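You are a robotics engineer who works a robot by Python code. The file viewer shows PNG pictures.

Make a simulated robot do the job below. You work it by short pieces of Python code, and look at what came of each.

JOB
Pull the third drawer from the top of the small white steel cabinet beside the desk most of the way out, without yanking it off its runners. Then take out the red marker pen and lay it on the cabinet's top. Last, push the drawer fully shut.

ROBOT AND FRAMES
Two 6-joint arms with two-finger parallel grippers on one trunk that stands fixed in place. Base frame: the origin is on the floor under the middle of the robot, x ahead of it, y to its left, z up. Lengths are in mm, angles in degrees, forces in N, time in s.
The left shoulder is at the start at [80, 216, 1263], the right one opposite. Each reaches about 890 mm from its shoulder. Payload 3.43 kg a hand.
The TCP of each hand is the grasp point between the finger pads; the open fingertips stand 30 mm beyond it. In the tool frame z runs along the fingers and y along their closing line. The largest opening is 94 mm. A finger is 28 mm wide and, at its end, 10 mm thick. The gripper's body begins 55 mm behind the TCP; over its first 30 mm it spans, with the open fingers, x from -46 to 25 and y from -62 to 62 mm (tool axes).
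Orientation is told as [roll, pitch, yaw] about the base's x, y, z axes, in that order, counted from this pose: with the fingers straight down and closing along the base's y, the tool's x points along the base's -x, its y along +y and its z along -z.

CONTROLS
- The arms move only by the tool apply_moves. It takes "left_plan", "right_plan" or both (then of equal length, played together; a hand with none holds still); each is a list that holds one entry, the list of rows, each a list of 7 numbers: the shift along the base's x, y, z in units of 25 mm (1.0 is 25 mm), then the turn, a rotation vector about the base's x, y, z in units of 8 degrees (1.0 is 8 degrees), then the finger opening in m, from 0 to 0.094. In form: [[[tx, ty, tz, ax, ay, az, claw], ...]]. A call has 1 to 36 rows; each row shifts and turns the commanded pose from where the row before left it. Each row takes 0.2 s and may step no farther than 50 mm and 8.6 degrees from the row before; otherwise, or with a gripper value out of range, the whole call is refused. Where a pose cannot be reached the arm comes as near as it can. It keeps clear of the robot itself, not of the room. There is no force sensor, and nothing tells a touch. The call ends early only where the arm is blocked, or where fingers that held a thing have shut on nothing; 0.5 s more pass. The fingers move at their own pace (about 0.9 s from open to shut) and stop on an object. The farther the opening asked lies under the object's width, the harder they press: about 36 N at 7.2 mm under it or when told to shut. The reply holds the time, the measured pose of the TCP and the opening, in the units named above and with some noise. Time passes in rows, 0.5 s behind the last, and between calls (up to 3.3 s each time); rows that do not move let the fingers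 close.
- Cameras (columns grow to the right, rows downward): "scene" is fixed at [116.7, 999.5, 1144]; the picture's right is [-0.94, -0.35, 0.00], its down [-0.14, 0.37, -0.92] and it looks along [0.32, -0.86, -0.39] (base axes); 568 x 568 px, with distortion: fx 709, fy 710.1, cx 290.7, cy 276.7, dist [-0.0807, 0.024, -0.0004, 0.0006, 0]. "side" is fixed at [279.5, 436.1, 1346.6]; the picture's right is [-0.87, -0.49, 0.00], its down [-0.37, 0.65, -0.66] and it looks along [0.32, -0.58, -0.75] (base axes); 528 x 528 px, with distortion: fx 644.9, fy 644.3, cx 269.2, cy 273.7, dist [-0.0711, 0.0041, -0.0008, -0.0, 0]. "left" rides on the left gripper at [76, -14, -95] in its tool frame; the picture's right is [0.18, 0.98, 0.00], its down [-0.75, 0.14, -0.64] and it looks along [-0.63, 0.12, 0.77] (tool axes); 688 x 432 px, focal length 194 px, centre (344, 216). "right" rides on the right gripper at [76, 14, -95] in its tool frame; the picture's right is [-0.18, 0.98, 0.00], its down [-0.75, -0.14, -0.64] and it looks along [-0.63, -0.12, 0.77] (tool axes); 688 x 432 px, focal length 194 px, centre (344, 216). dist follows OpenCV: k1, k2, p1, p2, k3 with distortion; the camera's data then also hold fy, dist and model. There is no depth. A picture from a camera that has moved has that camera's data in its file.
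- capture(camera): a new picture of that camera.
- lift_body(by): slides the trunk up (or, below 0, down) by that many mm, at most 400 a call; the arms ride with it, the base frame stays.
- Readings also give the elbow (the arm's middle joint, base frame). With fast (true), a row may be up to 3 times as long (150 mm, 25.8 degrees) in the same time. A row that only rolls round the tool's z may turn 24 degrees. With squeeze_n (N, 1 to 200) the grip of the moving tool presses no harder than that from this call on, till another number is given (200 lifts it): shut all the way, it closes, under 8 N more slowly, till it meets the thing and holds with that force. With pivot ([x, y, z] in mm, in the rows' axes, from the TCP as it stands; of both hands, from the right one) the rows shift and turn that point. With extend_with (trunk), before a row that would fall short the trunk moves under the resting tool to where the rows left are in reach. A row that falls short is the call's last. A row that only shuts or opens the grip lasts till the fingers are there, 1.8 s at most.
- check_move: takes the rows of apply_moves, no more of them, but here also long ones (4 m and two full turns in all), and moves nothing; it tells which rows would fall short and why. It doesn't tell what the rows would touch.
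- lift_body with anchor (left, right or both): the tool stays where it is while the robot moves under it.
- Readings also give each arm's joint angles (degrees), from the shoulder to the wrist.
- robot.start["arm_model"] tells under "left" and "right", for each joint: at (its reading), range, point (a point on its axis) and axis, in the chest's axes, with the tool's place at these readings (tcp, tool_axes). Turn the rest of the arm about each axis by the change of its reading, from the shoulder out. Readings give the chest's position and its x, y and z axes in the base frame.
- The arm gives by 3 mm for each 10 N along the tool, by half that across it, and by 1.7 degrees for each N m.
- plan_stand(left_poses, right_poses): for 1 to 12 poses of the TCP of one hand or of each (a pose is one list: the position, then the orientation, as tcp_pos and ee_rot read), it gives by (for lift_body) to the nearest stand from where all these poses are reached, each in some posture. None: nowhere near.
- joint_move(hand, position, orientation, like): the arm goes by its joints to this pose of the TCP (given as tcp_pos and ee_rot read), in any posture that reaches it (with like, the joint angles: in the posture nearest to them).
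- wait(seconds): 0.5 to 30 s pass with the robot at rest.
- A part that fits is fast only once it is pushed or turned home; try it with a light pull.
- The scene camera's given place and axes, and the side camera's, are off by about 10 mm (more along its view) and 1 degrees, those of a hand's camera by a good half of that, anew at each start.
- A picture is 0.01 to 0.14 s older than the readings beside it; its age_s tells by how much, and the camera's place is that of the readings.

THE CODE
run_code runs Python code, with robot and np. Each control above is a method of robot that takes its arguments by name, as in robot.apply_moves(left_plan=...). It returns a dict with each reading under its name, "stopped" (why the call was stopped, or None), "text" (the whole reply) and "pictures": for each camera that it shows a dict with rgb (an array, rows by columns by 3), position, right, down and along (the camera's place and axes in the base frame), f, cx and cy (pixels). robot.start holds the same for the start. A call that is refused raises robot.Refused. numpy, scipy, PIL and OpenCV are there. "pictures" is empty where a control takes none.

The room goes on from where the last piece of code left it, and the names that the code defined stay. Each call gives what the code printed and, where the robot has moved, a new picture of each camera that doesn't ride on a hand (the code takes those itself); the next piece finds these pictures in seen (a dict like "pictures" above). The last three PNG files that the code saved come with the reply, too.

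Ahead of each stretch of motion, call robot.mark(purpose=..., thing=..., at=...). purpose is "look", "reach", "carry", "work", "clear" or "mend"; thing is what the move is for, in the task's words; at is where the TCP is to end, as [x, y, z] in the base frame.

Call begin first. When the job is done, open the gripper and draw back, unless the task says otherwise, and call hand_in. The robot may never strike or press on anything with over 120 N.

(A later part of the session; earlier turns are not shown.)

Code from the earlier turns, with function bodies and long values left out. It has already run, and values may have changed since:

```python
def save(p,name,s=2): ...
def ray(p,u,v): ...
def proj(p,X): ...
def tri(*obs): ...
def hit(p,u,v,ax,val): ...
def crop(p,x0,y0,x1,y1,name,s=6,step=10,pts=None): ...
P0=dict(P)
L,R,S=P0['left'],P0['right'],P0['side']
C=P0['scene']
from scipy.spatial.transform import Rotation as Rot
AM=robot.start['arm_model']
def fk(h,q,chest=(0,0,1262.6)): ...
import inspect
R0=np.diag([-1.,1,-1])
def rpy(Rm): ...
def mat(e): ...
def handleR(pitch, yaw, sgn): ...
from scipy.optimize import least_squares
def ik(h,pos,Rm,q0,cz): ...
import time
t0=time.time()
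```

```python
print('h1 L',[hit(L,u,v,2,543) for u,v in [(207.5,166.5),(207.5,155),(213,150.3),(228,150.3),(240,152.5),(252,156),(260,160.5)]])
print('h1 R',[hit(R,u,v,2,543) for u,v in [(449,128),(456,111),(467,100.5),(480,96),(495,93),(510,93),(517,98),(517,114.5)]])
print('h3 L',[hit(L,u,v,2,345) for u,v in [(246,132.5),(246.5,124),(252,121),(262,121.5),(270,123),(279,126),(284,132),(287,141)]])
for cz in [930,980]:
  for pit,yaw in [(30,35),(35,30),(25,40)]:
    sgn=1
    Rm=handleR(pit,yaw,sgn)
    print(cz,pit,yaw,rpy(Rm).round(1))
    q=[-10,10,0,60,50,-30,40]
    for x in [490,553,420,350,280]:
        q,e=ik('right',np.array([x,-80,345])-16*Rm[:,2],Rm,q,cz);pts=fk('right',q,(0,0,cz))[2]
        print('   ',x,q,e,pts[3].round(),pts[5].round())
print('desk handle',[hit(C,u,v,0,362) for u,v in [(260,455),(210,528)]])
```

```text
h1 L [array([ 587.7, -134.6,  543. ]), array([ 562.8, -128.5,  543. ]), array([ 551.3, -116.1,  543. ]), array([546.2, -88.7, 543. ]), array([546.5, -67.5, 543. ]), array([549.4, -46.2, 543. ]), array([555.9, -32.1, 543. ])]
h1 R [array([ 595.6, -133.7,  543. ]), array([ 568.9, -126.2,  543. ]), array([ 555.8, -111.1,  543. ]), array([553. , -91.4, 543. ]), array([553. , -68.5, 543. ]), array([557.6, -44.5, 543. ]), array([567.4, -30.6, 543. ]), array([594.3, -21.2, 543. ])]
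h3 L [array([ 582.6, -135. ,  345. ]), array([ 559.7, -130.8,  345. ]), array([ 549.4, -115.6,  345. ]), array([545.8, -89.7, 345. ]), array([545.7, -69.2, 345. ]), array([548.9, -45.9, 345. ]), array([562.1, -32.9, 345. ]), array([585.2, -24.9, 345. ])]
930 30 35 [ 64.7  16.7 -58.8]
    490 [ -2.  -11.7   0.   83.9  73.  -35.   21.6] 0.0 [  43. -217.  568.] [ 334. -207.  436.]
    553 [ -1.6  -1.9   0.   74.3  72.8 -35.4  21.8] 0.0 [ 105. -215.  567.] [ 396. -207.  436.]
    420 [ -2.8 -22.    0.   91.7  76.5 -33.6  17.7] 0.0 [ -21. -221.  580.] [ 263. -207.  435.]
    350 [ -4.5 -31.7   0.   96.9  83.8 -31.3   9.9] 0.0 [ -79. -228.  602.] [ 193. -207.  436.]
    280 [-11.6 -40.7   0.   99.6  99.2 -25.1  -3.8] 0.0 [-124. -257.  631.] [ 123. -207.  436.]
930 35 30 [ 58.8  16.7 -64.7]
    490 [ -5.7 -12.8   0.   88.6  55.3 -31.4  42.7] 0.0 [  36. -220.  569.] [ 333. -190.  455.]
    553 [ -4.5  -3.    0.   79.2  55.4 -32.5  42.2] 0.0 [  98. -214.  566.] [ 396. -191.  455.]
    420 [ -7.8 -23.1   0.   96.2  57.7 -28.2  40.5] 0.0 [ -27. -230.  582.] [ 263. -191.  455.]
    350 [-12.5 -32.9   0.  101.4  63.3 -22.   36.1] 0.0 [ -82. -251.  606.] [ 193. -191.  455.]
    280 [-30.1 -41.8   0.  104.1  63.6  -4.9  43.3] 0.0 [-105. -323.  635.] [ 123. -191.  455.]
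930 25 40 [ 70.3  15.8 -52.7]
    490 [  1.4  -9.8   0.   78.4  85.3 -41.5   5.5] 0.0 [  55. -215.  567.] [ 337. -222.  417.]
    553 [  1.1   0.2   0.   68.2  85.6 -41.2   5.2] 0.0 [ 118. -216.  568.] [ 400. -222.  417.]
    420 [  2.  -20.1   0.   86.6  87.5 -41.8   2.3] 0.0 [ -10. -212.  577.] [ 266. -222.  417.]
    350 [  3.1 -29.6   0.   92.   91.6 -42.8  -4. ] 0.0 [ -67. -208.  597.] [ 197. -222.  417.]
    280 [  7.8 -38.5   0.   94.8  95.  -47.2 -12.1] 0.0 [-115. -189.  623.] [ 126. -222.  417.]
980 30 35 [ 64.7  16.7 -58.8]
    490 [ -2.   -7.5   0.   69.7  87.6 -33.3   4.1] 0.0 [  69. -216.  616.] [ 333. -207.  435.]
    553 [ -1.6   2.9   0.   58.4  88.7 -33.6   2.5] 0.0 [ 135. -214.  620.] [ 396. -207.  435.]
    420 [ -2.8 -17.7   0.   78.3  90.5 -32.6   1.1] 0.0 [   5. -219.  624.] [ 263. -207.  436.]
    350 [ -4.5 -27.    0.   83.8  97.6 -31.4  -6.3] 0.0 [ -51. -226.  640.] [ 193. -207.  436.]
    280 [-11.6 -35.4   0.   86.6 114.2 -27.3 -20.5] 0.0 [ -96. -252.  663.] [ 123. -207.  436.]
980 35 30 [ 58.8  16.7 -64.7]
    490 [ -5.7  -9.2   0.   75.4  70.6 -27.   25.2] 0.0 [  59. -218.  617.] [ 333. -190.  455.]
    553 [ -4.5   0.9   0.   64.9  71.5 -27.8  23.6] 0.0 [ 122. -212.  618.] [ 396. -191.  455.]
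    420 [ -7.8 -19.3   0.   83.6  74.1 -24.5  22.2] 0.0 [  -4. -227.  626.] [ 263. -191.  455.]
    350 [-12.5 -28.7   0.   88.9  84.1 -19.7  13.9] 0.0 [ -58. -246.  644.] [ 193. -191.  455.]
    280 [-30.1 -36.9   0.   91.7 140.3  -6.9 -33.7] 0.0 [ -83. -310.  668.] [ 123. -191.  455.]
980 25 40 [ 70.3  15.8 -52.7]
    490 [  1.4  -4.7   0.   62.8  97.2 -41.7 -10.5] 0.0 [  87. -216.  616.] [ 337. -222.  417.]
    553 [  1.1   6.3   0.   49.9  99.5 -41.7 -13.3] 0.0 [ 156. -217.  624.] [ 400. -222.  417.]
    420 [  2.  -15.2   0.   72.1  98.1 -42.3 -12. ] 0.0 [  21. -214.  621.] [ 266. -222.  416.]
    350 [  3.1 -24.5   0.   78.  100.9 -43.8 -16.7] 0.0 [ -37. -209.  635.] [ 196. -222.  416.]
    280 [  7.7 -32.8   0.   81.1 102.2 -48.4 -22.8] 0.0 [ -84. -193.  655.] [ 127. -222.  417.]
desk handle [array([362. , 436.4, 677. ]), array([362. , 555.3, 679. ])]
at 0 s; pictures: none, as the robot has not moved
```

```python
ST=dict(robot.start)
def upd(r):
    for k,v in r.items():
        if k not in('pictures',): ST[k]=v
    return r
def pose(h): return np.array(ST[h+'_tcp_pos'],float),mat(ST[h+'_ee_rot'])
def cam_at(h,pos,Rm):
    p=P0[h];p0=np.array(robot.start[h+'_tcp_pos']);Q=Rm@mat(robot.start[h+'_ee_rot']).T
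    return dict(p,position=pos+Q@(p['position']-p0),right=Q@p['right'],down=Q@p['down'],along=Q@p['along'])
def ease(n):
    t=np.arange(1,n+1)/n;return t*t*(3-2*t)
def seg(p0,Ra,p1,Rb,n,s=None):
    s=ease(n) if s is None else s
    rv=Rot.from_matrix(Rb@Ra.T).as_rotvec()
    return [(p0+(np.array(p1)-p0)*k,Rot.from_rotvec(rv*k).as_matrix()@Ra) for k in s]
def rows(p0,Ra,path,g):
    out=[];g=np.broadcast_to(g,len(path))
    for (p,Q),c in zip(path,g):
        out.append([*((p-p0)/25).tolist(),*(Rot.from_matrix(Q@Ra.T).as_rotvec(degrees=True)/8).tolist(),float(c)]);p0,Ra=p,Q
    return [out]
key=np.array([[550,-80,345],[285,-80,345],[345,-190,305],[345,30,305],[580,-190,305],[580,30,305],[450,-80,305]])
for pos in [(270,200,802),(270,200,830)]:
  for yaw in [-40,0,15]:
    Rm=mat([0,0,yaw]);print(pos,yaw,ik('left',np.array(pos),Rm,ST['left_joint angles'],1262.6),proj(cam_at('left',np.array(pos)-[0,0,300],Rm),key).round().tolist())
RH=handleR(30,35,1);bar=np.array([550,-80,345.])
pre=bar-106*RH[:,2];print(pre)
pr,Rr=pose('right');pl,Rl=pose('left')
pathR=seg(pr,Rr,pre+[0,0,300],RH,17)
q=ST['right_joint angles']
for p,Q in pathR:
    q,e=ik('right',p,Q,q,1262.6);print(p.round(),q,e)
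```

```text
(270, 200, 802) -40 (array([  -4.7,  -24.4,    0. ,  137.3,    0. , -112.9,  -35.3]), 0.0) [[301.0, 291.0], [208.0, 223.0], [209.0, 246.0], [284.0, 209.0], [279.0, 293.0], [345.0, 271.0], [278.0, 257.0]]
(270, 200, 802) 0 (array([  -4.7,  -24.4,    0. ,  137.3,    0. , -112.9,    4.7]), 0.0) [[179.0, 251.0], [96.0, 100.0], [62.0, 127.0], [226.0, 154.0], [141.0, 239.0], [246.0, 251.0], [174.0, 199.0]]
(270, 200, 802) 15 (array([  -4.7,  -24.4,    0. ,  137.3,    0. , -112.9,   19.7]), 0.0) [[121.0, 215.0], [53.0, 10.0], [-15.0, 25.0], [209.0, 121.0], [69.0, 192.0], [206.0, 230.0], [129.0, 154.0]]
(270, 200, 830) -40 (array([  -4.7,  -24.7,    0. ,  141.9,    0. , -115. ,  -35.3]), 9.1) [[303.0, 281.0], [216.0, 213.0], [215.0, 237.0], [288.0, 200.0], [282.0, 284.0], [345.0, 262.0], [281.0, 248.0]]
(270, 200, 830) 0 (array([  -4.7,  -24.7,    0. ,  141.9,    0. , -115. ,    4.7]), 9.0) [[188.0, 240.0], [118.0, 96.0], [83.0, 121.0], [234.0, 148.0], [151.0, 230.0], [251.0, 242.0], [184.0, 190.0]]
(270, 200, 830) 15 (array([  -4.7,  -24.7,    0. ,  141.9,    0. , -115. ,   19.7]), 9.1) [[135.0, 205.0], [85.0, 15.0], [19.0, 28.0], [219.0, 116.0], [86.0, 184.0], [213.0, 221.0], [143.0, 147.0]]
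[ 474.80291313 -140.79910225  388.41505835]
[ 533. -314.  817.] [  12.6   19.6    0.    93.2    0.8 -112.7  -11.7] 0.0
[ 531. -309.  814.] [  12.9   18.9    0.    93.5    2.9 -112.1   -9.5] 0.0
[ 529. -302.  808.] [  13.4   17.8    0.    93.9    6.1 -111.    -6.1] 0.0
[ 525. -291.  801.] [  14.    16.1    0.    94.5   10.3 -109.3   -1.9] 0.0
[ 521. -279.  792.] [  14.8   14.1    0.    95.2   15.  -106.6    2.7] 0.0
[ 517. -266.  782.] [  15.5   11.5    0.    95.8   20.1 -103.1    7.5] 0.0
[ 512. -251.  771.] [ 16.2   8.6   0.   96.3  25.3 -98.5  11.9] 0.0
[ 507. -236.  759.] [ 16.8   5.3   0.   96.5  30.4 -93.   15.9] 0.0
[ 502. -221.  748.] [ 17.1   2.    0.   96.2  35.6 -86.8  19.1] 0.0
[ 496. -205.  737.] [ 17.   -1.3   0.   95.5  40.8 -80.   21.4] 0.0
[ 492. -191.  726.] [ 16.5  -4.3   0.   94.3  46.  -73.   22.8] 0.0
[ 487. -177.  716.] [ 15.6  -6.9   0.   92.6  51.5 -66.   23.2] 0.0
[ 483. -165.  707.] [ 14.3  -8.9   0.   90.6  57.1 -59.6  22.6] 0.0
[ 480. -155.  699.] [ 12.8 -10.4   0.   88.6  62.6 -54.   21.4] 0.0
[ 477. -148.  693.] [ 11.3 -11.4   0.   86.8  67.5 -49.7  19.7] 0.0
[ 475. -143.  690.] [ 10.1 -11.9   0.   85.5  71.2 -46.9  18.3] 0.0
[ 475. -141.  688.] [  9.7 -12.1   0.   85.1  72.5 -45.9  17.7] 0.0
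at 0 s; pictures: none, as the robot has not moved
```

```python
n=18
pathR=seg(pr,Rr,pre+[0,0,300],RH,n)
pathL=seg(pl,Rl,np.array([270,200,802.]),mat([0,-4,0]),n)
rR=rows(pr,Rr,pathR,np.linspace(.094,.040,n).round(4));rL=rows(pl,Rl,pathL,.094)
q=ST['left_joint angles']
for p,Q in pathL:
    q,e=ik('left',p,Q,q,1262.6);print(p.round(),q,e)
print(np.abs(np.linalg.norm(np.array(rR[0])[:,3:6],axis=1)).max()*8)
print(robot.check_move(left_plan=rL,right_plan=rR)['text'])
```

```text
[446. 111. 802.] [ -15.9    6.4    0.   108.6    0.1 -114.9   15.9] 0.0
[442. 113. 802.] [ -15.7    5.6    0.   109.6    0.1 -115.    15.8] 0.0
[434. 117. 802.] [ -15.5    4.3    0.   111.1    0.  -115.    15.5] 0.4
[425. 122. 802.] [ -15.2    2.6    0.   113.1   -0.1 -115.    15.2] 0.8
[414. 127. 802.] [ -14.9    0.6    0.   115.4   -0.1 -115.    14.8] 1.0
[402. 134. 802.] [ -14.4   -1.7    0.   117.9   -0.2 -115.    14.3] 0.9
[388. 141. 802.] [ -13.9   -4.1    0.   120.5   -0.3 -115.    13.8] 0.4
[374. 148. 802.] [ -13.2   -6.6    0.   123.1   -0.4 -114.8   13.1] 0.0
[359. 155. 802.] [ -12.5   -9.4    0.   125.7   -0.4 -114.4   12.3] 0.0
[344. 163. 802.] [ -11.7  -12.2    0.   128.2   -0.5 -113.8   11.5] 0.0
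[330. 170. 802.] [ -10.8  -14.9    0.   130.5   -0.5 -113.    10.5] 0.0
[316. 177. 802.] [  -9.8  -17.6    0.   132.6   -0.5 -112.1    9.6] 0.0
[303. 183. 802.] [  -8.7  -20.2    0.   134.4   -0.5 -111.1    8.5] 0.0
[292. 189. 802.] [  -7.7  -22.4    0.   136.    -0.5 -110.1    7.5] 0.0
[283. 193. 802.] [  -6.7  -24.3    0.   137.2   -0.4 -109.2    6.5] 0.0
[276. 197. 802.] [  -5.9  -25.8    0.   138.1   -0.4 -108.4    5.7] 0.0
[272. 199. 802.] [  -5.3  -26.8    0.   138.6   -0.4 -107.9    5.2] 0.0
[270. 200. 802.] [  -5.1  -27.1    0.   138.8   -0.4 -107.8    5. ] 0.0
7.691970571670831
every row is in reach
at 0 s; pictures: scene, side
```

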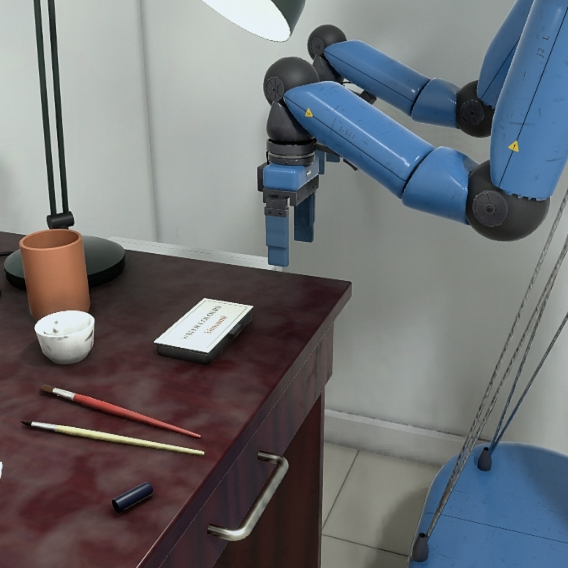

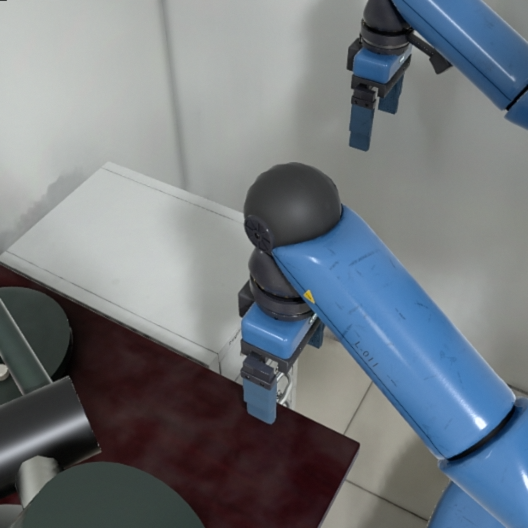

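```python
pathL=seg(pl,Rl,np.array([272,200,802.]),mat([0,-6,0]),n);rL=rows(pl,Rl,pathL,.094)
robot.mark(purpose='reach',thing='handle of the third drawer',at=[539,-89,352])
r=upd(robot.apply_moves(left_plan=rL,right_plan=rR));print(r['text'])
def caps(cs=('left','right','side','scene')):
    d={}
    for c in cs:
        r=upd(robot.capture(camera=c));d[c]=r['pictures'][c]
        if c in('left','right'): d[c]['tcp']=pose(c)
    return d
P1=caps()
save(P1['left'],'l.png');save(P1['right'],'r.png')
```

```text
t: 4.0
left_tcp_pos: [272.0, 201.6, 802.7]
left_ee_rot: [-0.1, -6.2, -0.1]
left_finger_gap: 93.8
left_joint angles: [-4.8, -28.3, 0.0, 139.5, -0.5, -105.0, 4.6]
left_elbow: [-55.6, 228.6, 924.9]
right_tcp_pos: [475.6, -141.1, 688.5]
right_ee_rot: [64.4, 16.9, -58.9]
right_finger_gap: 40.0
right_joint angles: [9.6, -12.1, 0.0, 85.2, 72.2, -45.9, 18.3]
right_elbow: [38.2, -211.8, 899.7]
left joints allow a turn about the tool's z of: [170.0, -160.0]
right joints allow a turn about the tool's z of: [150.0, -190.0]
trunk travel left (down, up): [-594.0, 246.0]
chest position: [-0.5, -0.6, 1262.6]
chest axes: [[1.0, 0.0, -0.0001], [0.0, 1.0, 0.0], [0.0001, 0.0, 1.0]]
at 4 s; pictures: scene, side, l.png, r.png
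```

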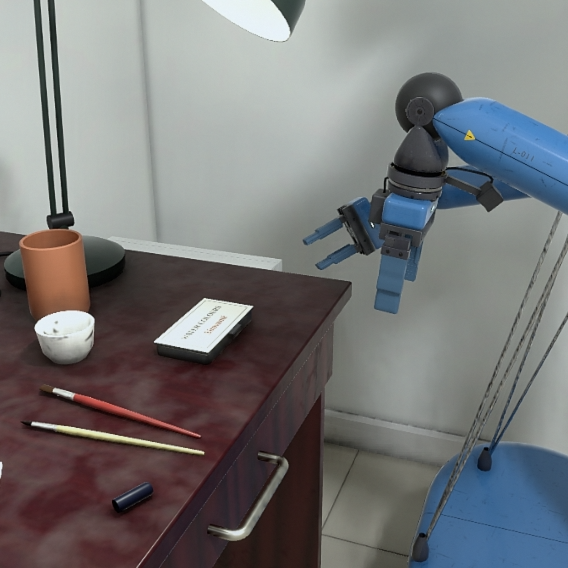

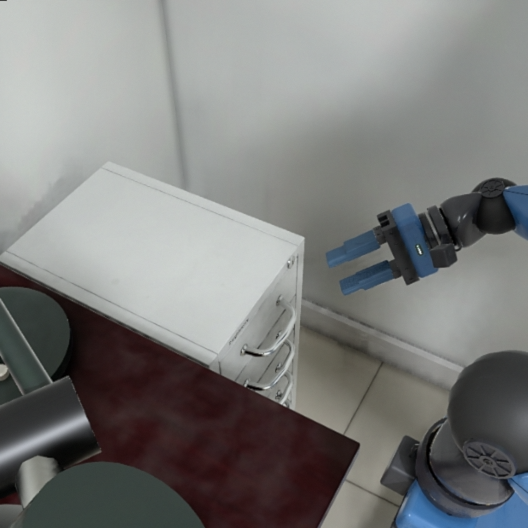

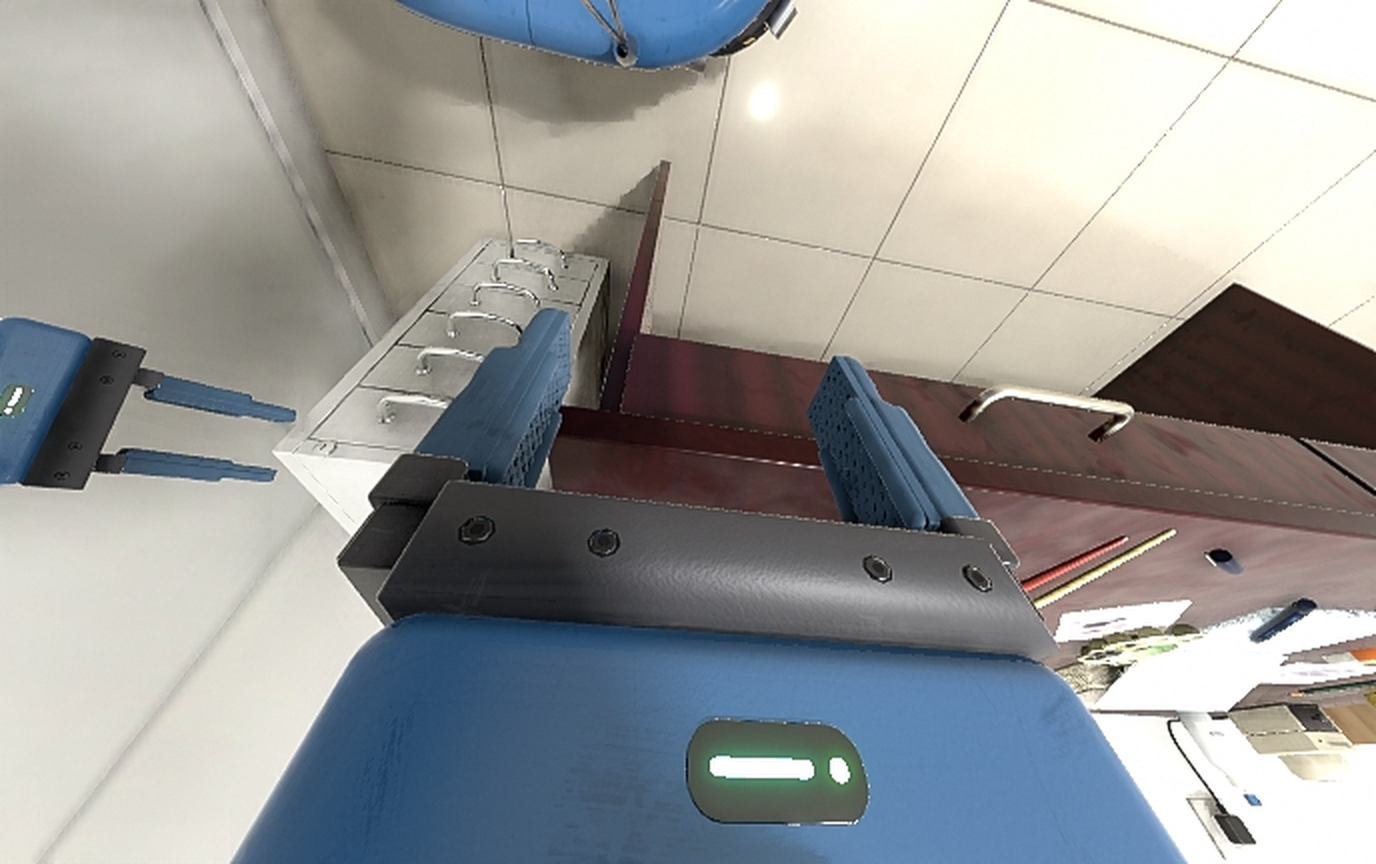

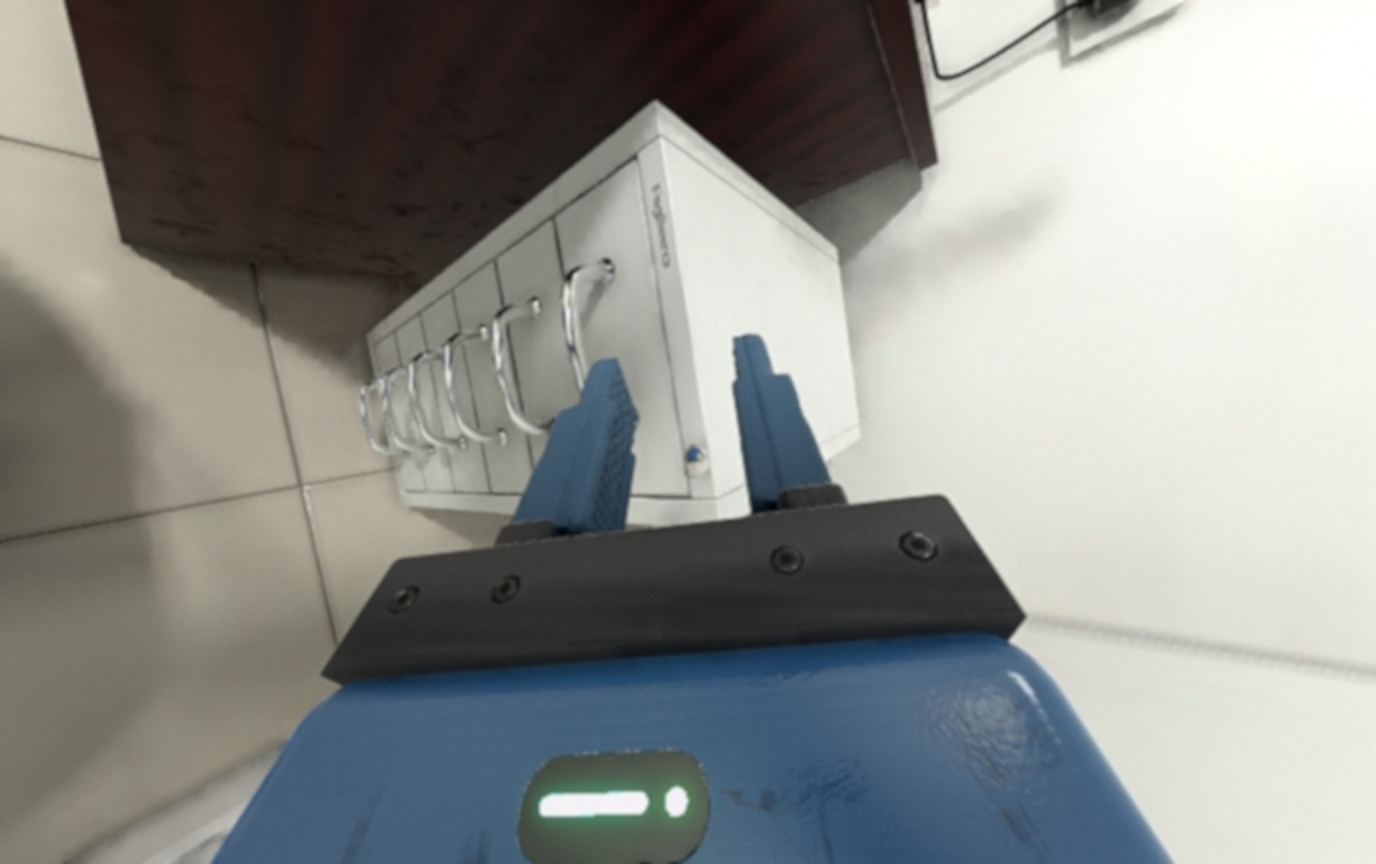

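```python
S1,C1,L1,R1=P1['side'],P1['scene'],P1['left'],P1['right']
print('left hand front',hit(S1,381,483,2,870),hit(S1,404,436,2,890),hit(C1,369,220,1,200))
print('desk corner',tri((L1,272,218),(L,420,14)),hit(L1,400,232,2,754))
print('cab TFL',tri((R1,328,49.5),(R,617,115)),'foot1L',tri((R1,304,135.5),(R,517,114.5)),'foot3R',tri((R1,251.5,218.5),(R,417,106.5)))
print('bar1',hit(R1,285,160,2,543),'bar3',hit(R1,225,190,2,345))
```

```text
left hand front [304.8 214.6 870. ] [303.2 179.7 890. ] [314.1 200.  869.6]
desk corner (array([348.1, 135.9, 747.4]), [0.8, 0.8]) [335.3 274.5 754. ]
cab TFL (array([594.5,  61.3, 615.1]), [0.6, 0.6]) foot1L (array([591.6, -26.8, 550.6]), [0.1, 0.1]) foot3R (array([ 594.2, -138.2,  353.5]), [2.1, 2.1])
bar1 [555.  -64.1 543. ] bar3 [554.6 -74.8 345. ]
at 4 s; pictures: none, as the robot has not moved
```

```python
robot.mark(purpose='reach',thing='handle of the third drawer',at=[539,-89,354])
r=upd(robot.lift_body(by=-298));print(r['text'])
P2=caps()
save(P2['left'],'l.png');save(P2['right'],'r.png')
```

```text
t: 8.0
left_tcp_pos: [271.7, 201.3, 505.9]
left_ee_rot: [0.0, -6.2, -0.1]
left_finger_gap: 93.8
left_joint angles: [-5.0, -28.3, 0.0, 139.7, -0.5, -105.3, 4.7]
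left_elbow: [-60.3, 226.1, 626.4]
right_tcp_pos: [474.4, -140.4, 390.8]
right_ee_rot: [64.4, 16.8, -58.8]
right_finger_gap: 40.0
right_joint angles: [9.6, -12.1, 0.0, 85.4, 72.0, -45.9, 18.4]
right_elbow: [39.2, -208.8, 604.4]
trunk travel left (down, up): [-296.0, 544.0]
chest position: [-0.2, -0.9, 964.7]
chest axes: [[1.0, 0.0, 0.0], [0.0, 1.0, 0.0], [0.0, 0.0, 1.0]]
at 8 s; pictures: scene, side, l.png, r.png
```

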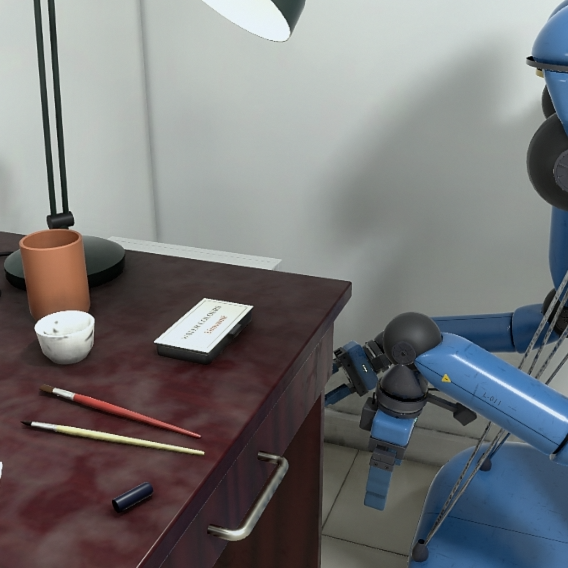

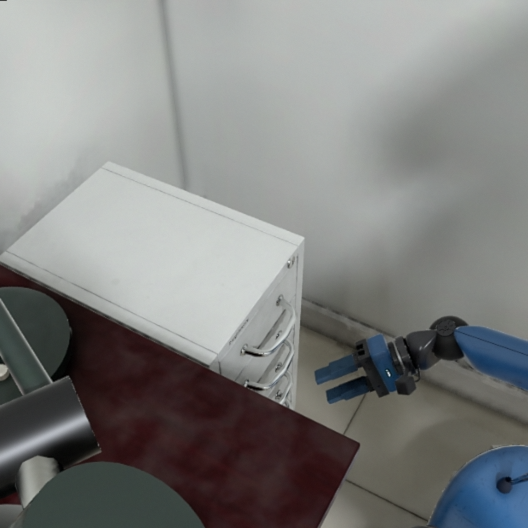

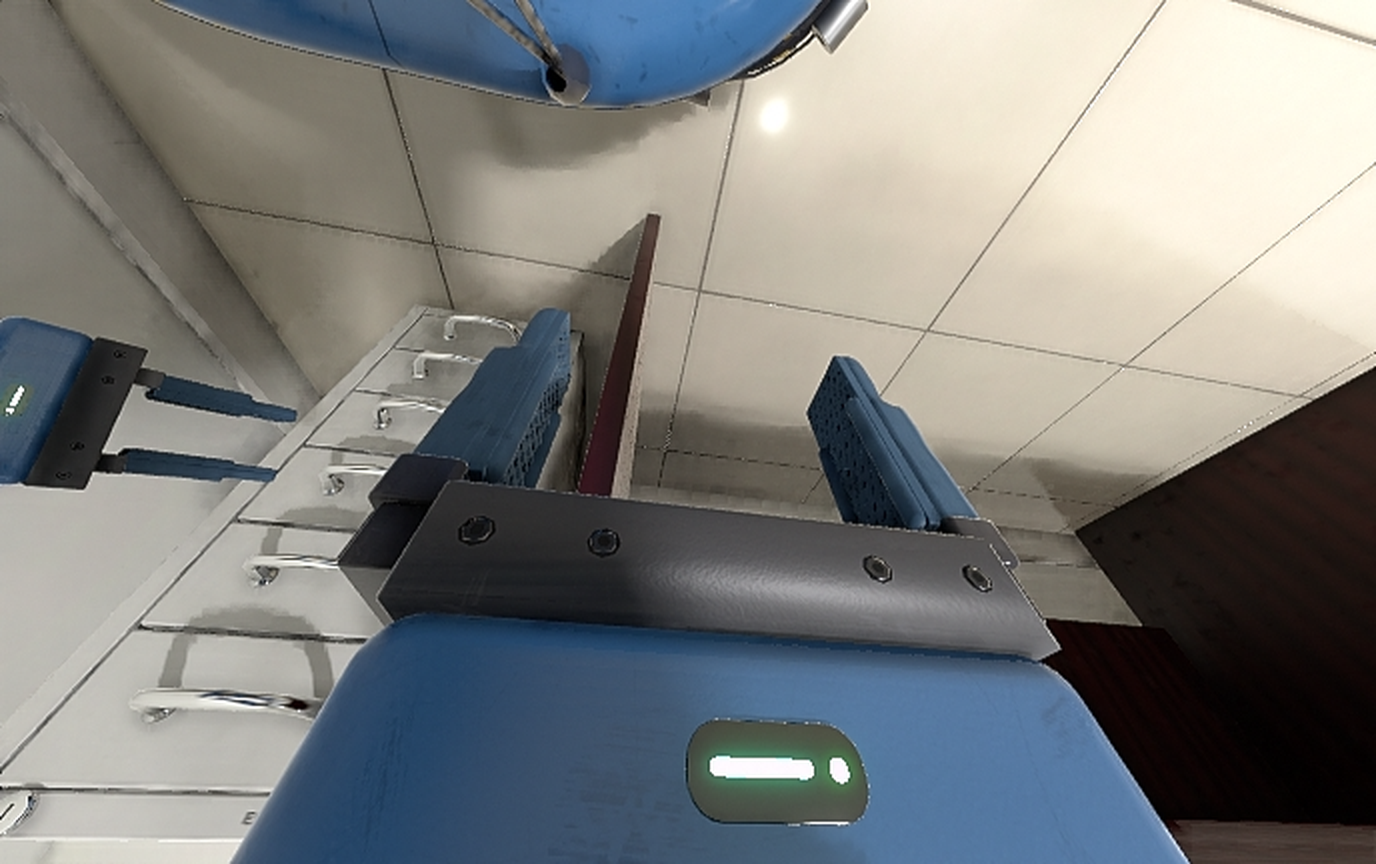

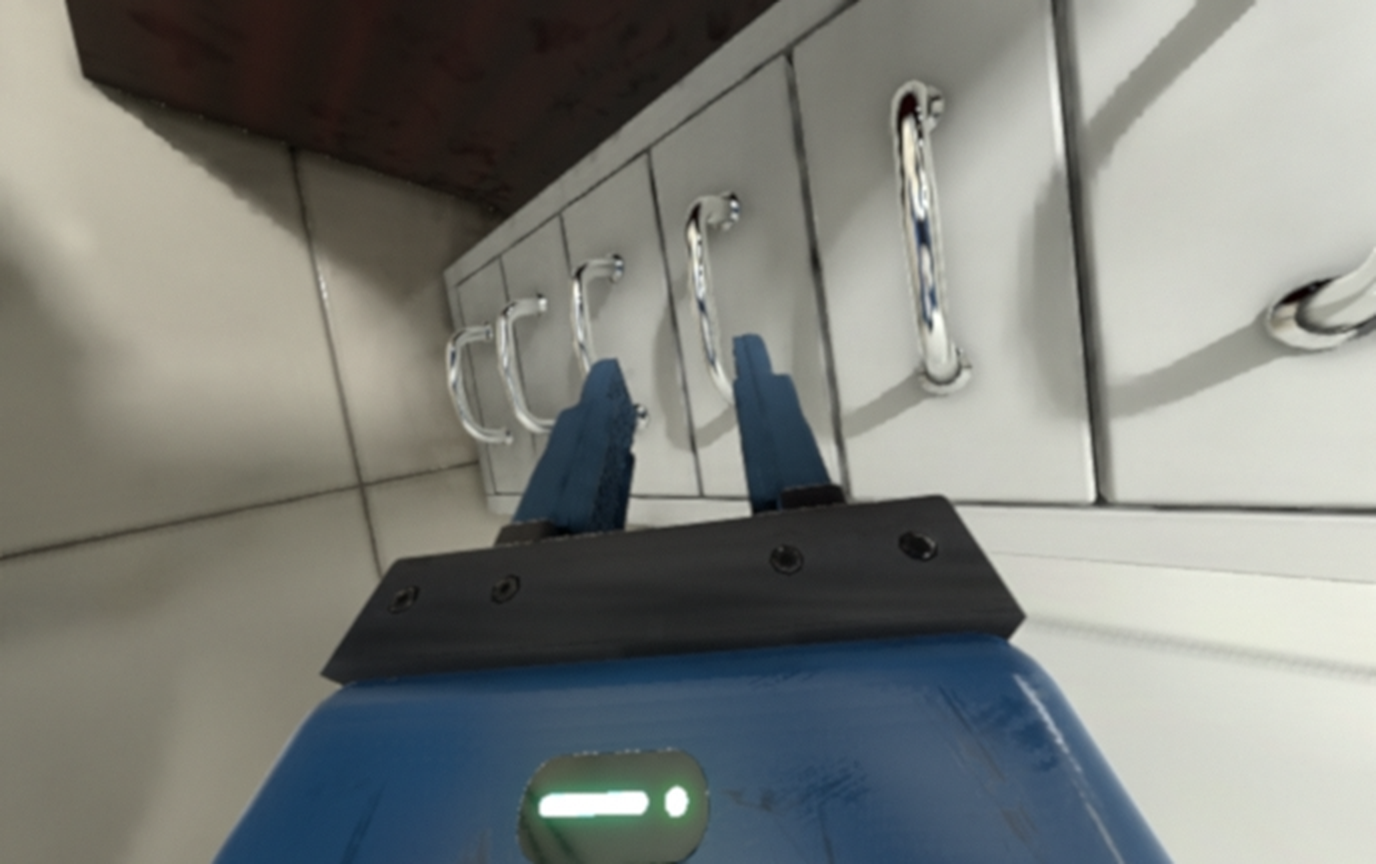

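```python
L2,R2,S2=P2['left'],P2['right'],P2['side']
crop(R2,210,10,500,270,'a.png',4)
crop(R1,170,40,440,270,'b.png',5)
crop(L2,0,140,290,432,'c.png',4)
```

```text
at 8 s; pictures: a.png, b.png, c.png
```

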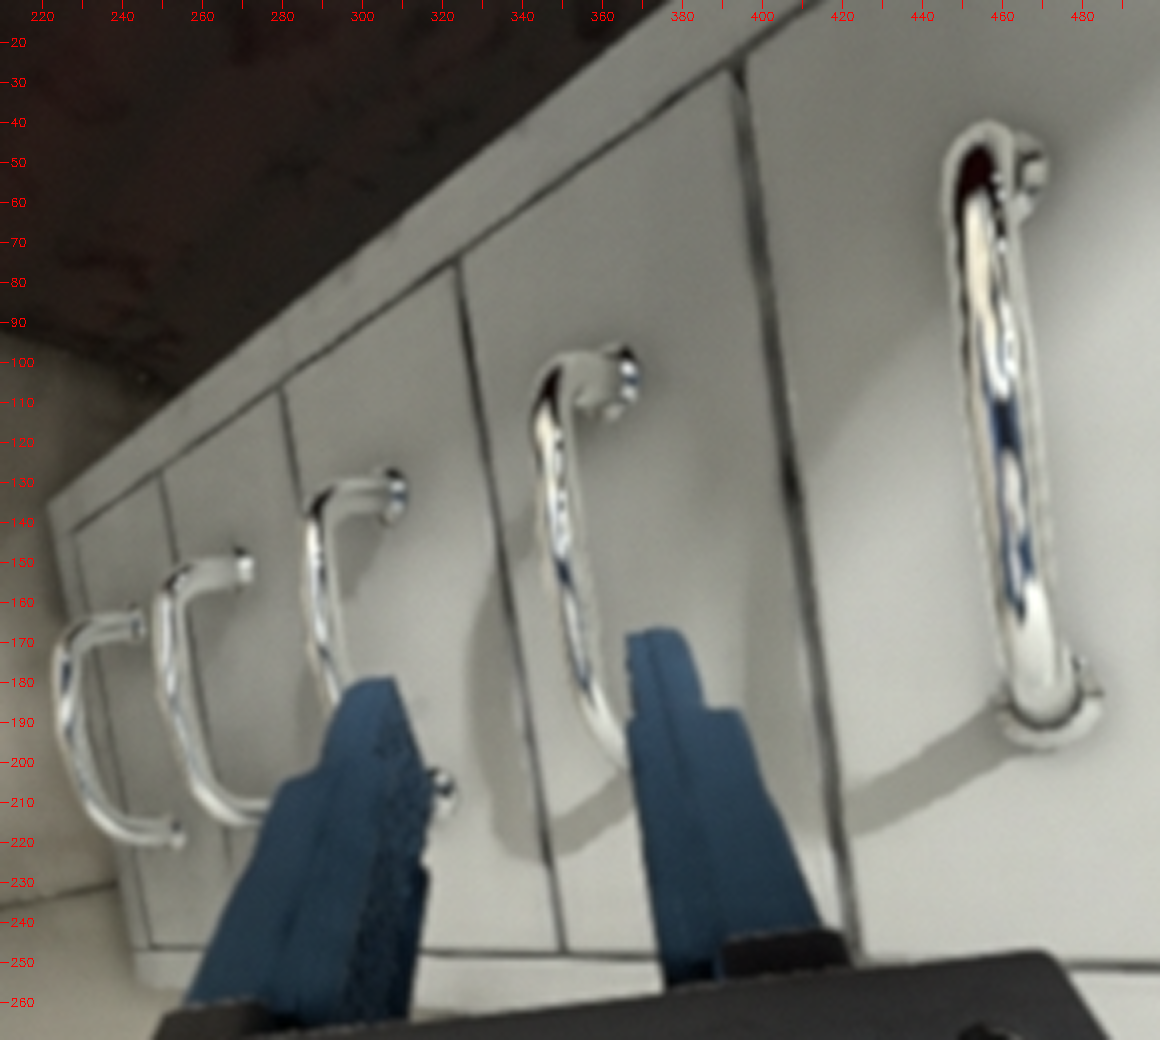

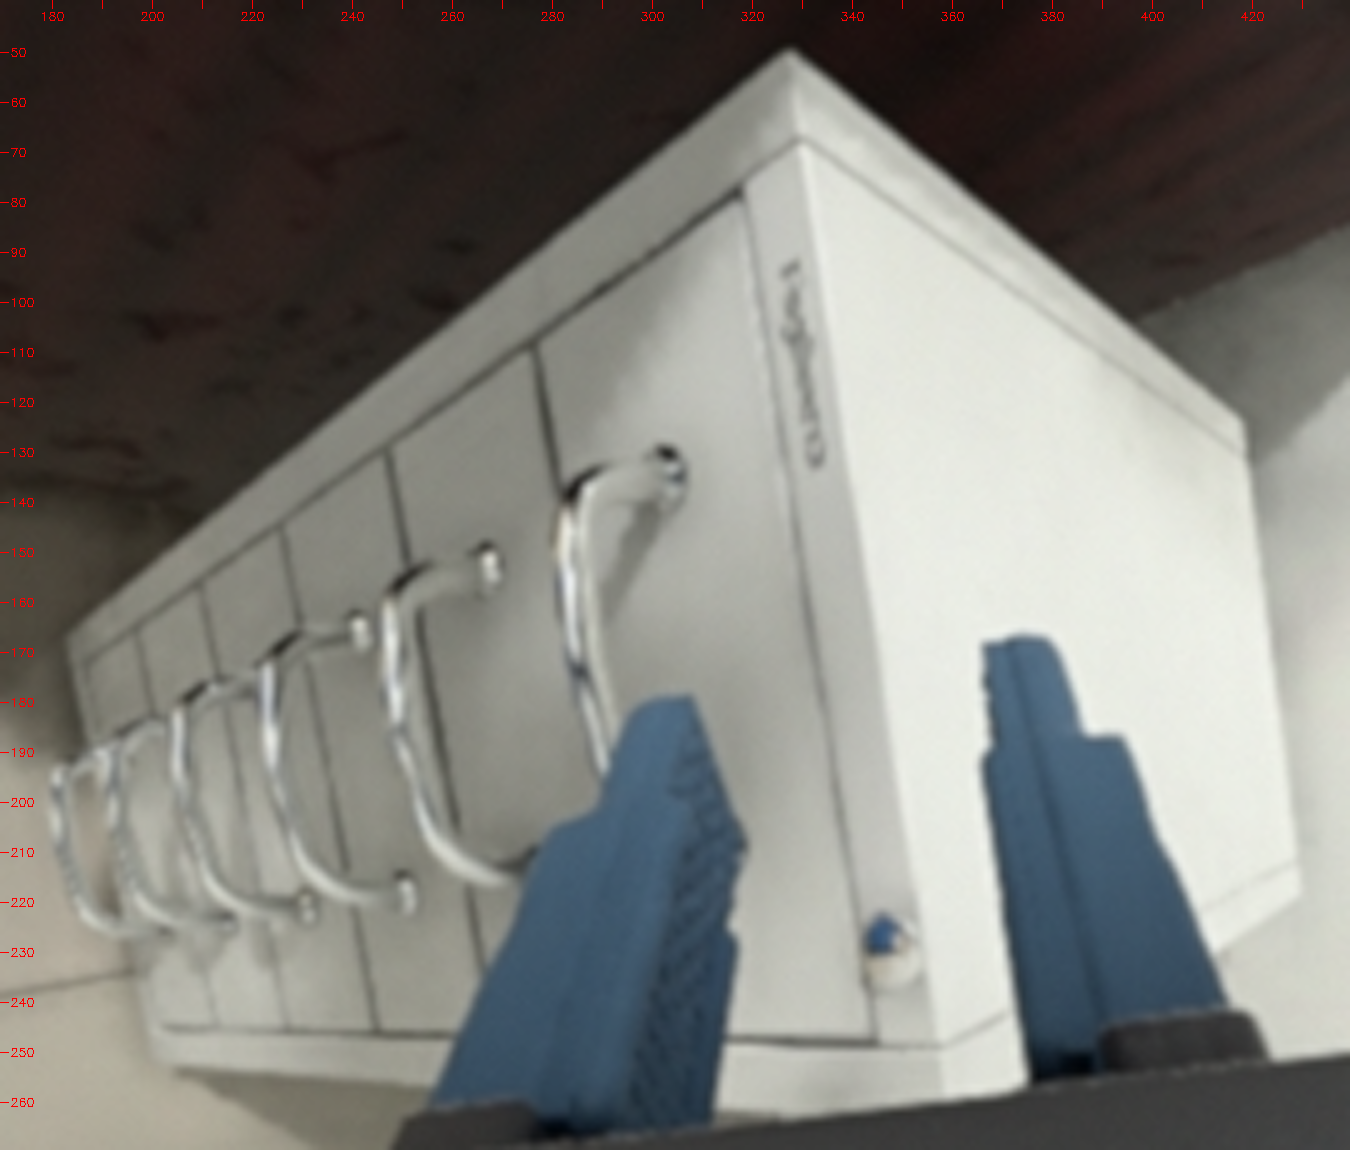

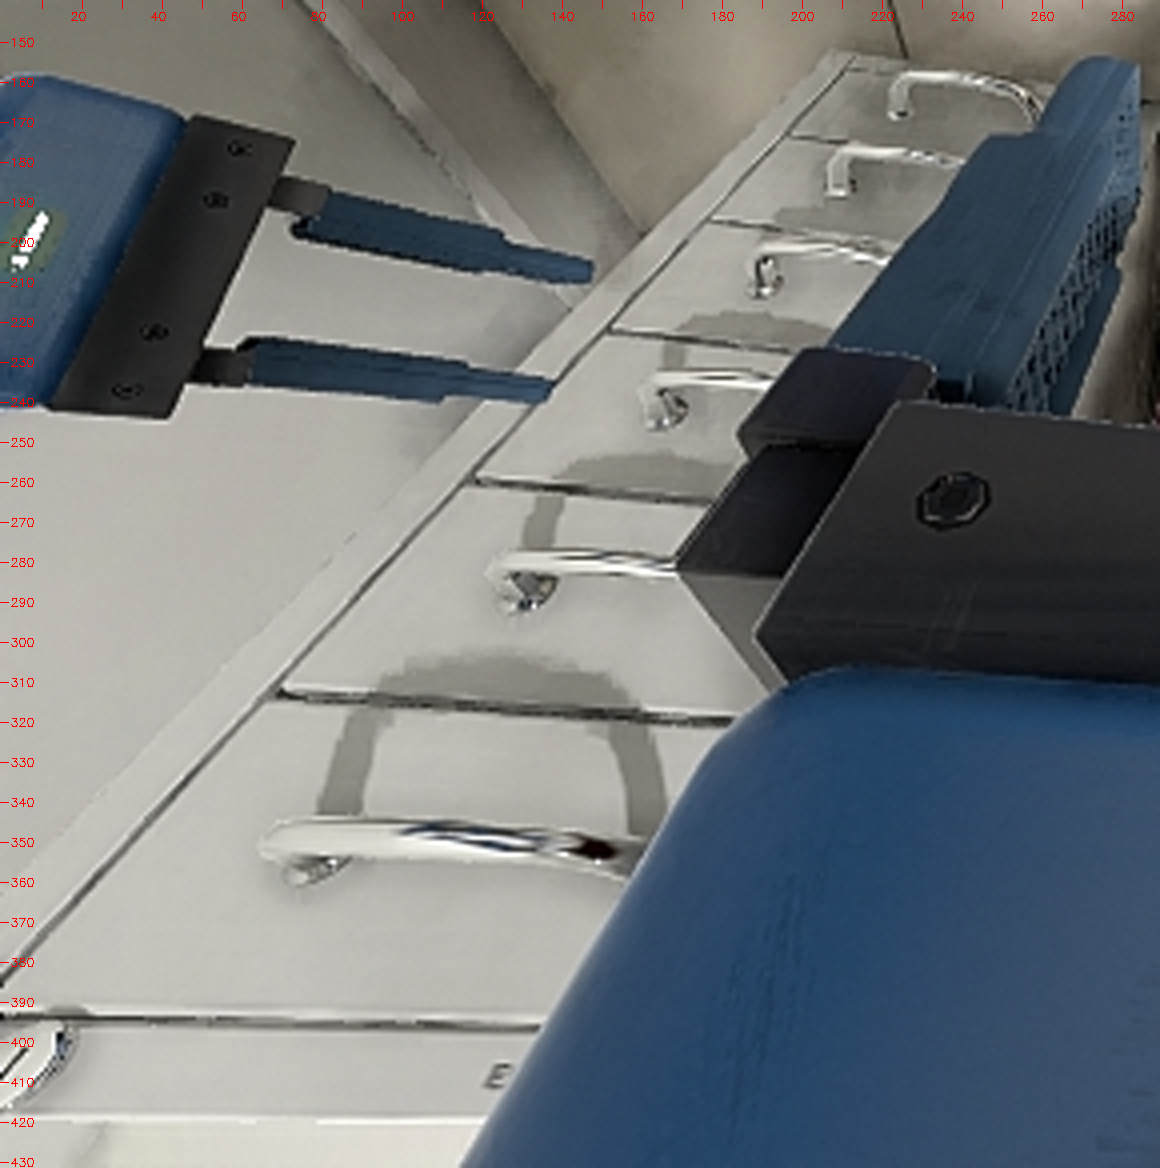

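```python
L['tcp']=(np.array(robot.start['left_tcp_pos']),mat(robot.start['left_ee_rot']));R['tcp']=(np.array(robot.start['right_tcp_pos']),mat(robot.start['right_ee_rot']))
def corr(p,e):
    B=np.array([p['right'],p['down'],p['along']]).T
    B2=B@Rot.from_rotvec(np.radians(e[3:6])).as_matrix()
    return dict(p,position=p['position']+B@e[:3],right=B2[:,0],down=B2[:,1],along=B2[:,2])
def cabpt(m,n):
    x0,y0,yw,W,H,w,g0,pt,hz,fs,D=m[:11]
    s=1 if n[1]=='L' else -1
    if n[0]=='T': p=(0,s*W,H)
    elif n[0]=='K': p=(D,s*W,H)
    elif n[0]=='B': p=(0,s*W,0)
    elif n[0]=='g': p=(0,s*w,g0-pt*int(n[2]))
    elif n[0]=='f': p=(-1,s*fs,hz-pt*(int(n[2])-3))
    return Rot.from_euler('z',yw,degrees=True).apply(p)+[x0,y0,0]
OBS=[(L,0,{'TR':(131,178.5),'TL':(303,201),'fR1':(207.5,166.3),'fR2':(229,147),'fL3':(287,141),'fL4':(293.5,129.5),'gR1':(189.5,151.5),'gR2':(212.5,135.5),'gL1':(301,169.3),'gL2':(306.8,151.5),'gR0':(155.5,174),'gL0':(293,193),'BR':(257,101),'BL':(326,113.7)}),
(R,1,{'TR':(409.5,151.5),'TL':(617,115),'fR1':(449,128),'fR2':(430,115),'fR3':(417,106.5),'fL1':(517,114.5),'gR1':(407,128.3),'gR2':(397,116.7),'BR':(370,94)}),
(R1,1,{'TL':(327.6,48.8),'KL':(418,123.5),'KR':(430,218.5),'gL0':(318,77.3),'gL1':(276.4,108.4),'gL2':(247.2,129.2),'gL3':(225.8,144.6),'gL4':(209.6,156),'gR0':(344.8,248.2),'gR3':(245,245.8),'gR4':(226.8,245.4),'fL1':(302,135.5),'fL2':(266.3,153),'fR3':(250,218.3),'BL':(183,166.8)}),
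(R2,1,{'gL2':(393.8,25),'gL3':(324,74.3),'gL4':(279.6,105.8),'gL5':(249.3,127),'gR3':(350.3,248),'gR1':(550,251),'fL2':(461,53),'fR2':(472,184),'fL3':(362.5,105),'fL4':(306.5,133.3),'fL5':(269.3,151.5),'fR6':(252.8,218),'BL':(221.5,135.5)}),
(L2,0,{'gR1':(68.5,313),'gR2':(117.5,259.7),'gR3':(151.3,222),'gR4':(176.8,194.3),'gR5':(196.5,173.2),'fR2':(131,286.5),'fR3':(165.5,242),'fR4':(190.5,210),'BR':(207.5,152)}),
(S2,2,{'KR':(108.3,161.3),'TR':(304.5,237.3),'TL':(209,366),'fR1':(280.3,301),'fL1':(244.5,349.5)})]
FO=[(R2,1,R2,(1,-20),(308,179)),(R2,1,R2,(-1,-20),(318.5,209)),(R2,1,R2,(1,20),(366,168)),(R,1,R,(1,-47),(273.3,185.3)),(R,1,R,(-1,-47),(286.3,214)),(R,1,R,(1,47),(405.7,161.3)),
(L,0,L,(1,-47),(284,155.5)),(L,0,L,(1,47),(417.3,177.8)),(L,0,L,(-1,47),(403.3,206.3)),(L2,0,R2,(1,-20),(146.5,210)),(L2,0,R2,(1,20),(138,234.8))]
def res(x):
    m=x[:13];E=x[13:].reshape(3,6);o=[]
    for p,c,d in OBS:
        pc=corr(p,E[c]);o+=list((proj(pc,np.array([cabpt(m,n) for n in d]))-np.array(list(d.values()))).ravel()/.7)
    for p,c,ph,(sx,y),uv in FO:
        t,Q=ph['tcp'];o+=list((proj(corr(p,E[c]),t+Q@[sx*m[11],y,m[12]])[0]-uv)/1.2)
    o+=[(m[12]-30)/1.,(m[11]-13)/2]
    o+=list((E/np.array([[5,5,5,.6,.6,.6]]*2+[[10,10,15,1,1,1]])).ravel())
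    return np.array(o)
x0=np.r_[592,-80,0,141,613,123,595,97,348,55,395,13,30,np.zeros(18)]
s=least_squares(res,x0,loss='soft_l1');M=s.x[:13];E=s.x[13:].reshape(3,6)
print(M.round(1));print(E.round(2));print(np.sqrt(np.mean(s.fun**2)),np.abs(s.fun).max());print(np.sqrt(np.diag(np.linalg.inv(s.jac.T@s.jac)))[:13].round(1));print(s.fun[-42:-18].round(1))
cR=lambda p:corr(p,E[1]);cL=lambda p:corr(p,E[0]);cS=lambda p:corr(p,E[2])
z1=M[8]+2*M[7]
print([hit(cL(L),u,v,2,z1) for u,v in [(228,150.3),(240,152.5)]],[hit(cR(R),u,v,2,z1) for u,v in [(480,96),(495,93)]])
print([hit(cR(R2),u,v,2,M[8]) for u,v in [(347.5,120),(349.5,140),(352.8,160),(357,180)]])
print([hit(cR(R2),u,v,2,M[8]-2*M[7]) for u,v in [(251.3,170),(252.5,183),(255.5,195)]])
```

```text
[591.2 -79.8   0.1 139.1 619.4 115.9 597.5  96.5 358.4  55.5 400.1  13.5  27.9]
[[-6.09  1.67 -0.69 -0.99  0.03  0.56]
 [ 2.95  1.83  0.11  0.71 -0.15  0.08]
 [ 2.81 -0.92 -1.53  0.08 -0.62  0.11]]
0.8939020490710785 6.3757027259300365
[1.  0.5 0.2 0.6 1.1 0.3 0.9 0.2 0.9 0.3 3.6 0.5 1. ]
[ 1.2  0.3  0.9  0.1 -0.3  1.3 -0.8 -2.3 -0.1 -2.2 -0.8 -1.8  0.6  0.3 -0.8 -0.5 -0.6 -0.3 -1.1 -0.  -0.7 -1.3 -2.1  0.2]
[array([549.4, -89.4, 551.5]), array([549.9, -68.5, 551.5])] [array([549. , -93.3, 551.5]), array([549.1, -70.9, 551.5])]
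[array([551.4, -51. , 358.4]), array([549.6, -71.4, 358.4]), array([550.2, -91.5, 358.4]), array([ 552.5, -112. ,  358.4])]
[array([550.3, -58.1, 165.4]), array([548.3, -79.1, 165.4]), array([549.7, -98.6, 165.4])]
at 8 s; pictures: none, as the robot has not moved
```

```python
names=[(i,n,a) for i,(p,c,d) in enumerate(OBS) for n in d for a in 'uv'];print([(names[i],s.fun[i].round(1)) for i in range(len(names)) if abs(s.fun[i])>2])
bar=np.array([549.3,-80,357.7]);G=bar-14*RH[:,2]
CMD={'right':(pre+[0,0,2],RH)}
def go(path,g,h='right',check=True,**kw):
    p0,Q0=CMD[h];rw=rows(p0,Q0,path,g)
    if check:
        t=robot.check_move(**{h+'_plan':rw})['text']
        if 'every row is in reach' not in t: print('NOT MOVED',t);return None
    r=upd(robot.apply_moves(**{h+'_plan':rw},**kw));CMD[h]=path[-1]
    p,Q=pose(h)
    print('t',r['t'],'stopped',r['stopped'],'pos',p,'err',(p-path[-1][0]).round(1),'rot err',Rot.from_matrix(Q@path[-1][1].T).as_rotvec(degrees=True).round(1),'gap',r[h+'_finger_gap'],'q',r[h+'_joint angles'],'cz',r['chest position'][2])
    return r
robot.mark(purpose='reach',thing='handle of the third drawer',at=G.round().tolist())
r=go(seg(*CMD['right'],G,RH,8),.040)
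P3=caps(('left','right'))
crop(P3['right'],200,60,520,300,'a.png',4,pts=proj(cR(P3['right']),bar));crop(P3['left'],40,140,290,340,'b.png',4,pts=proj(cL(P3['left']),bar))
```

```text
[((3, 'fL2', 'u'), np.float64(-4.1)), ((3, 'fL2', 'v'), np.float64(6.4))]
t 10.0 stopped None pos [541.  -88.4 364.2] err [ 1.6 -0.4  0.8] rot err [-0.   0.3  0.1] gap 40.0 q [-2.0, -0.3, 0.0, 68.1, 79.0, -34.0, 14.4] cz 964.7
at 10 s; pictures: scene, side, a.png, b.png
```

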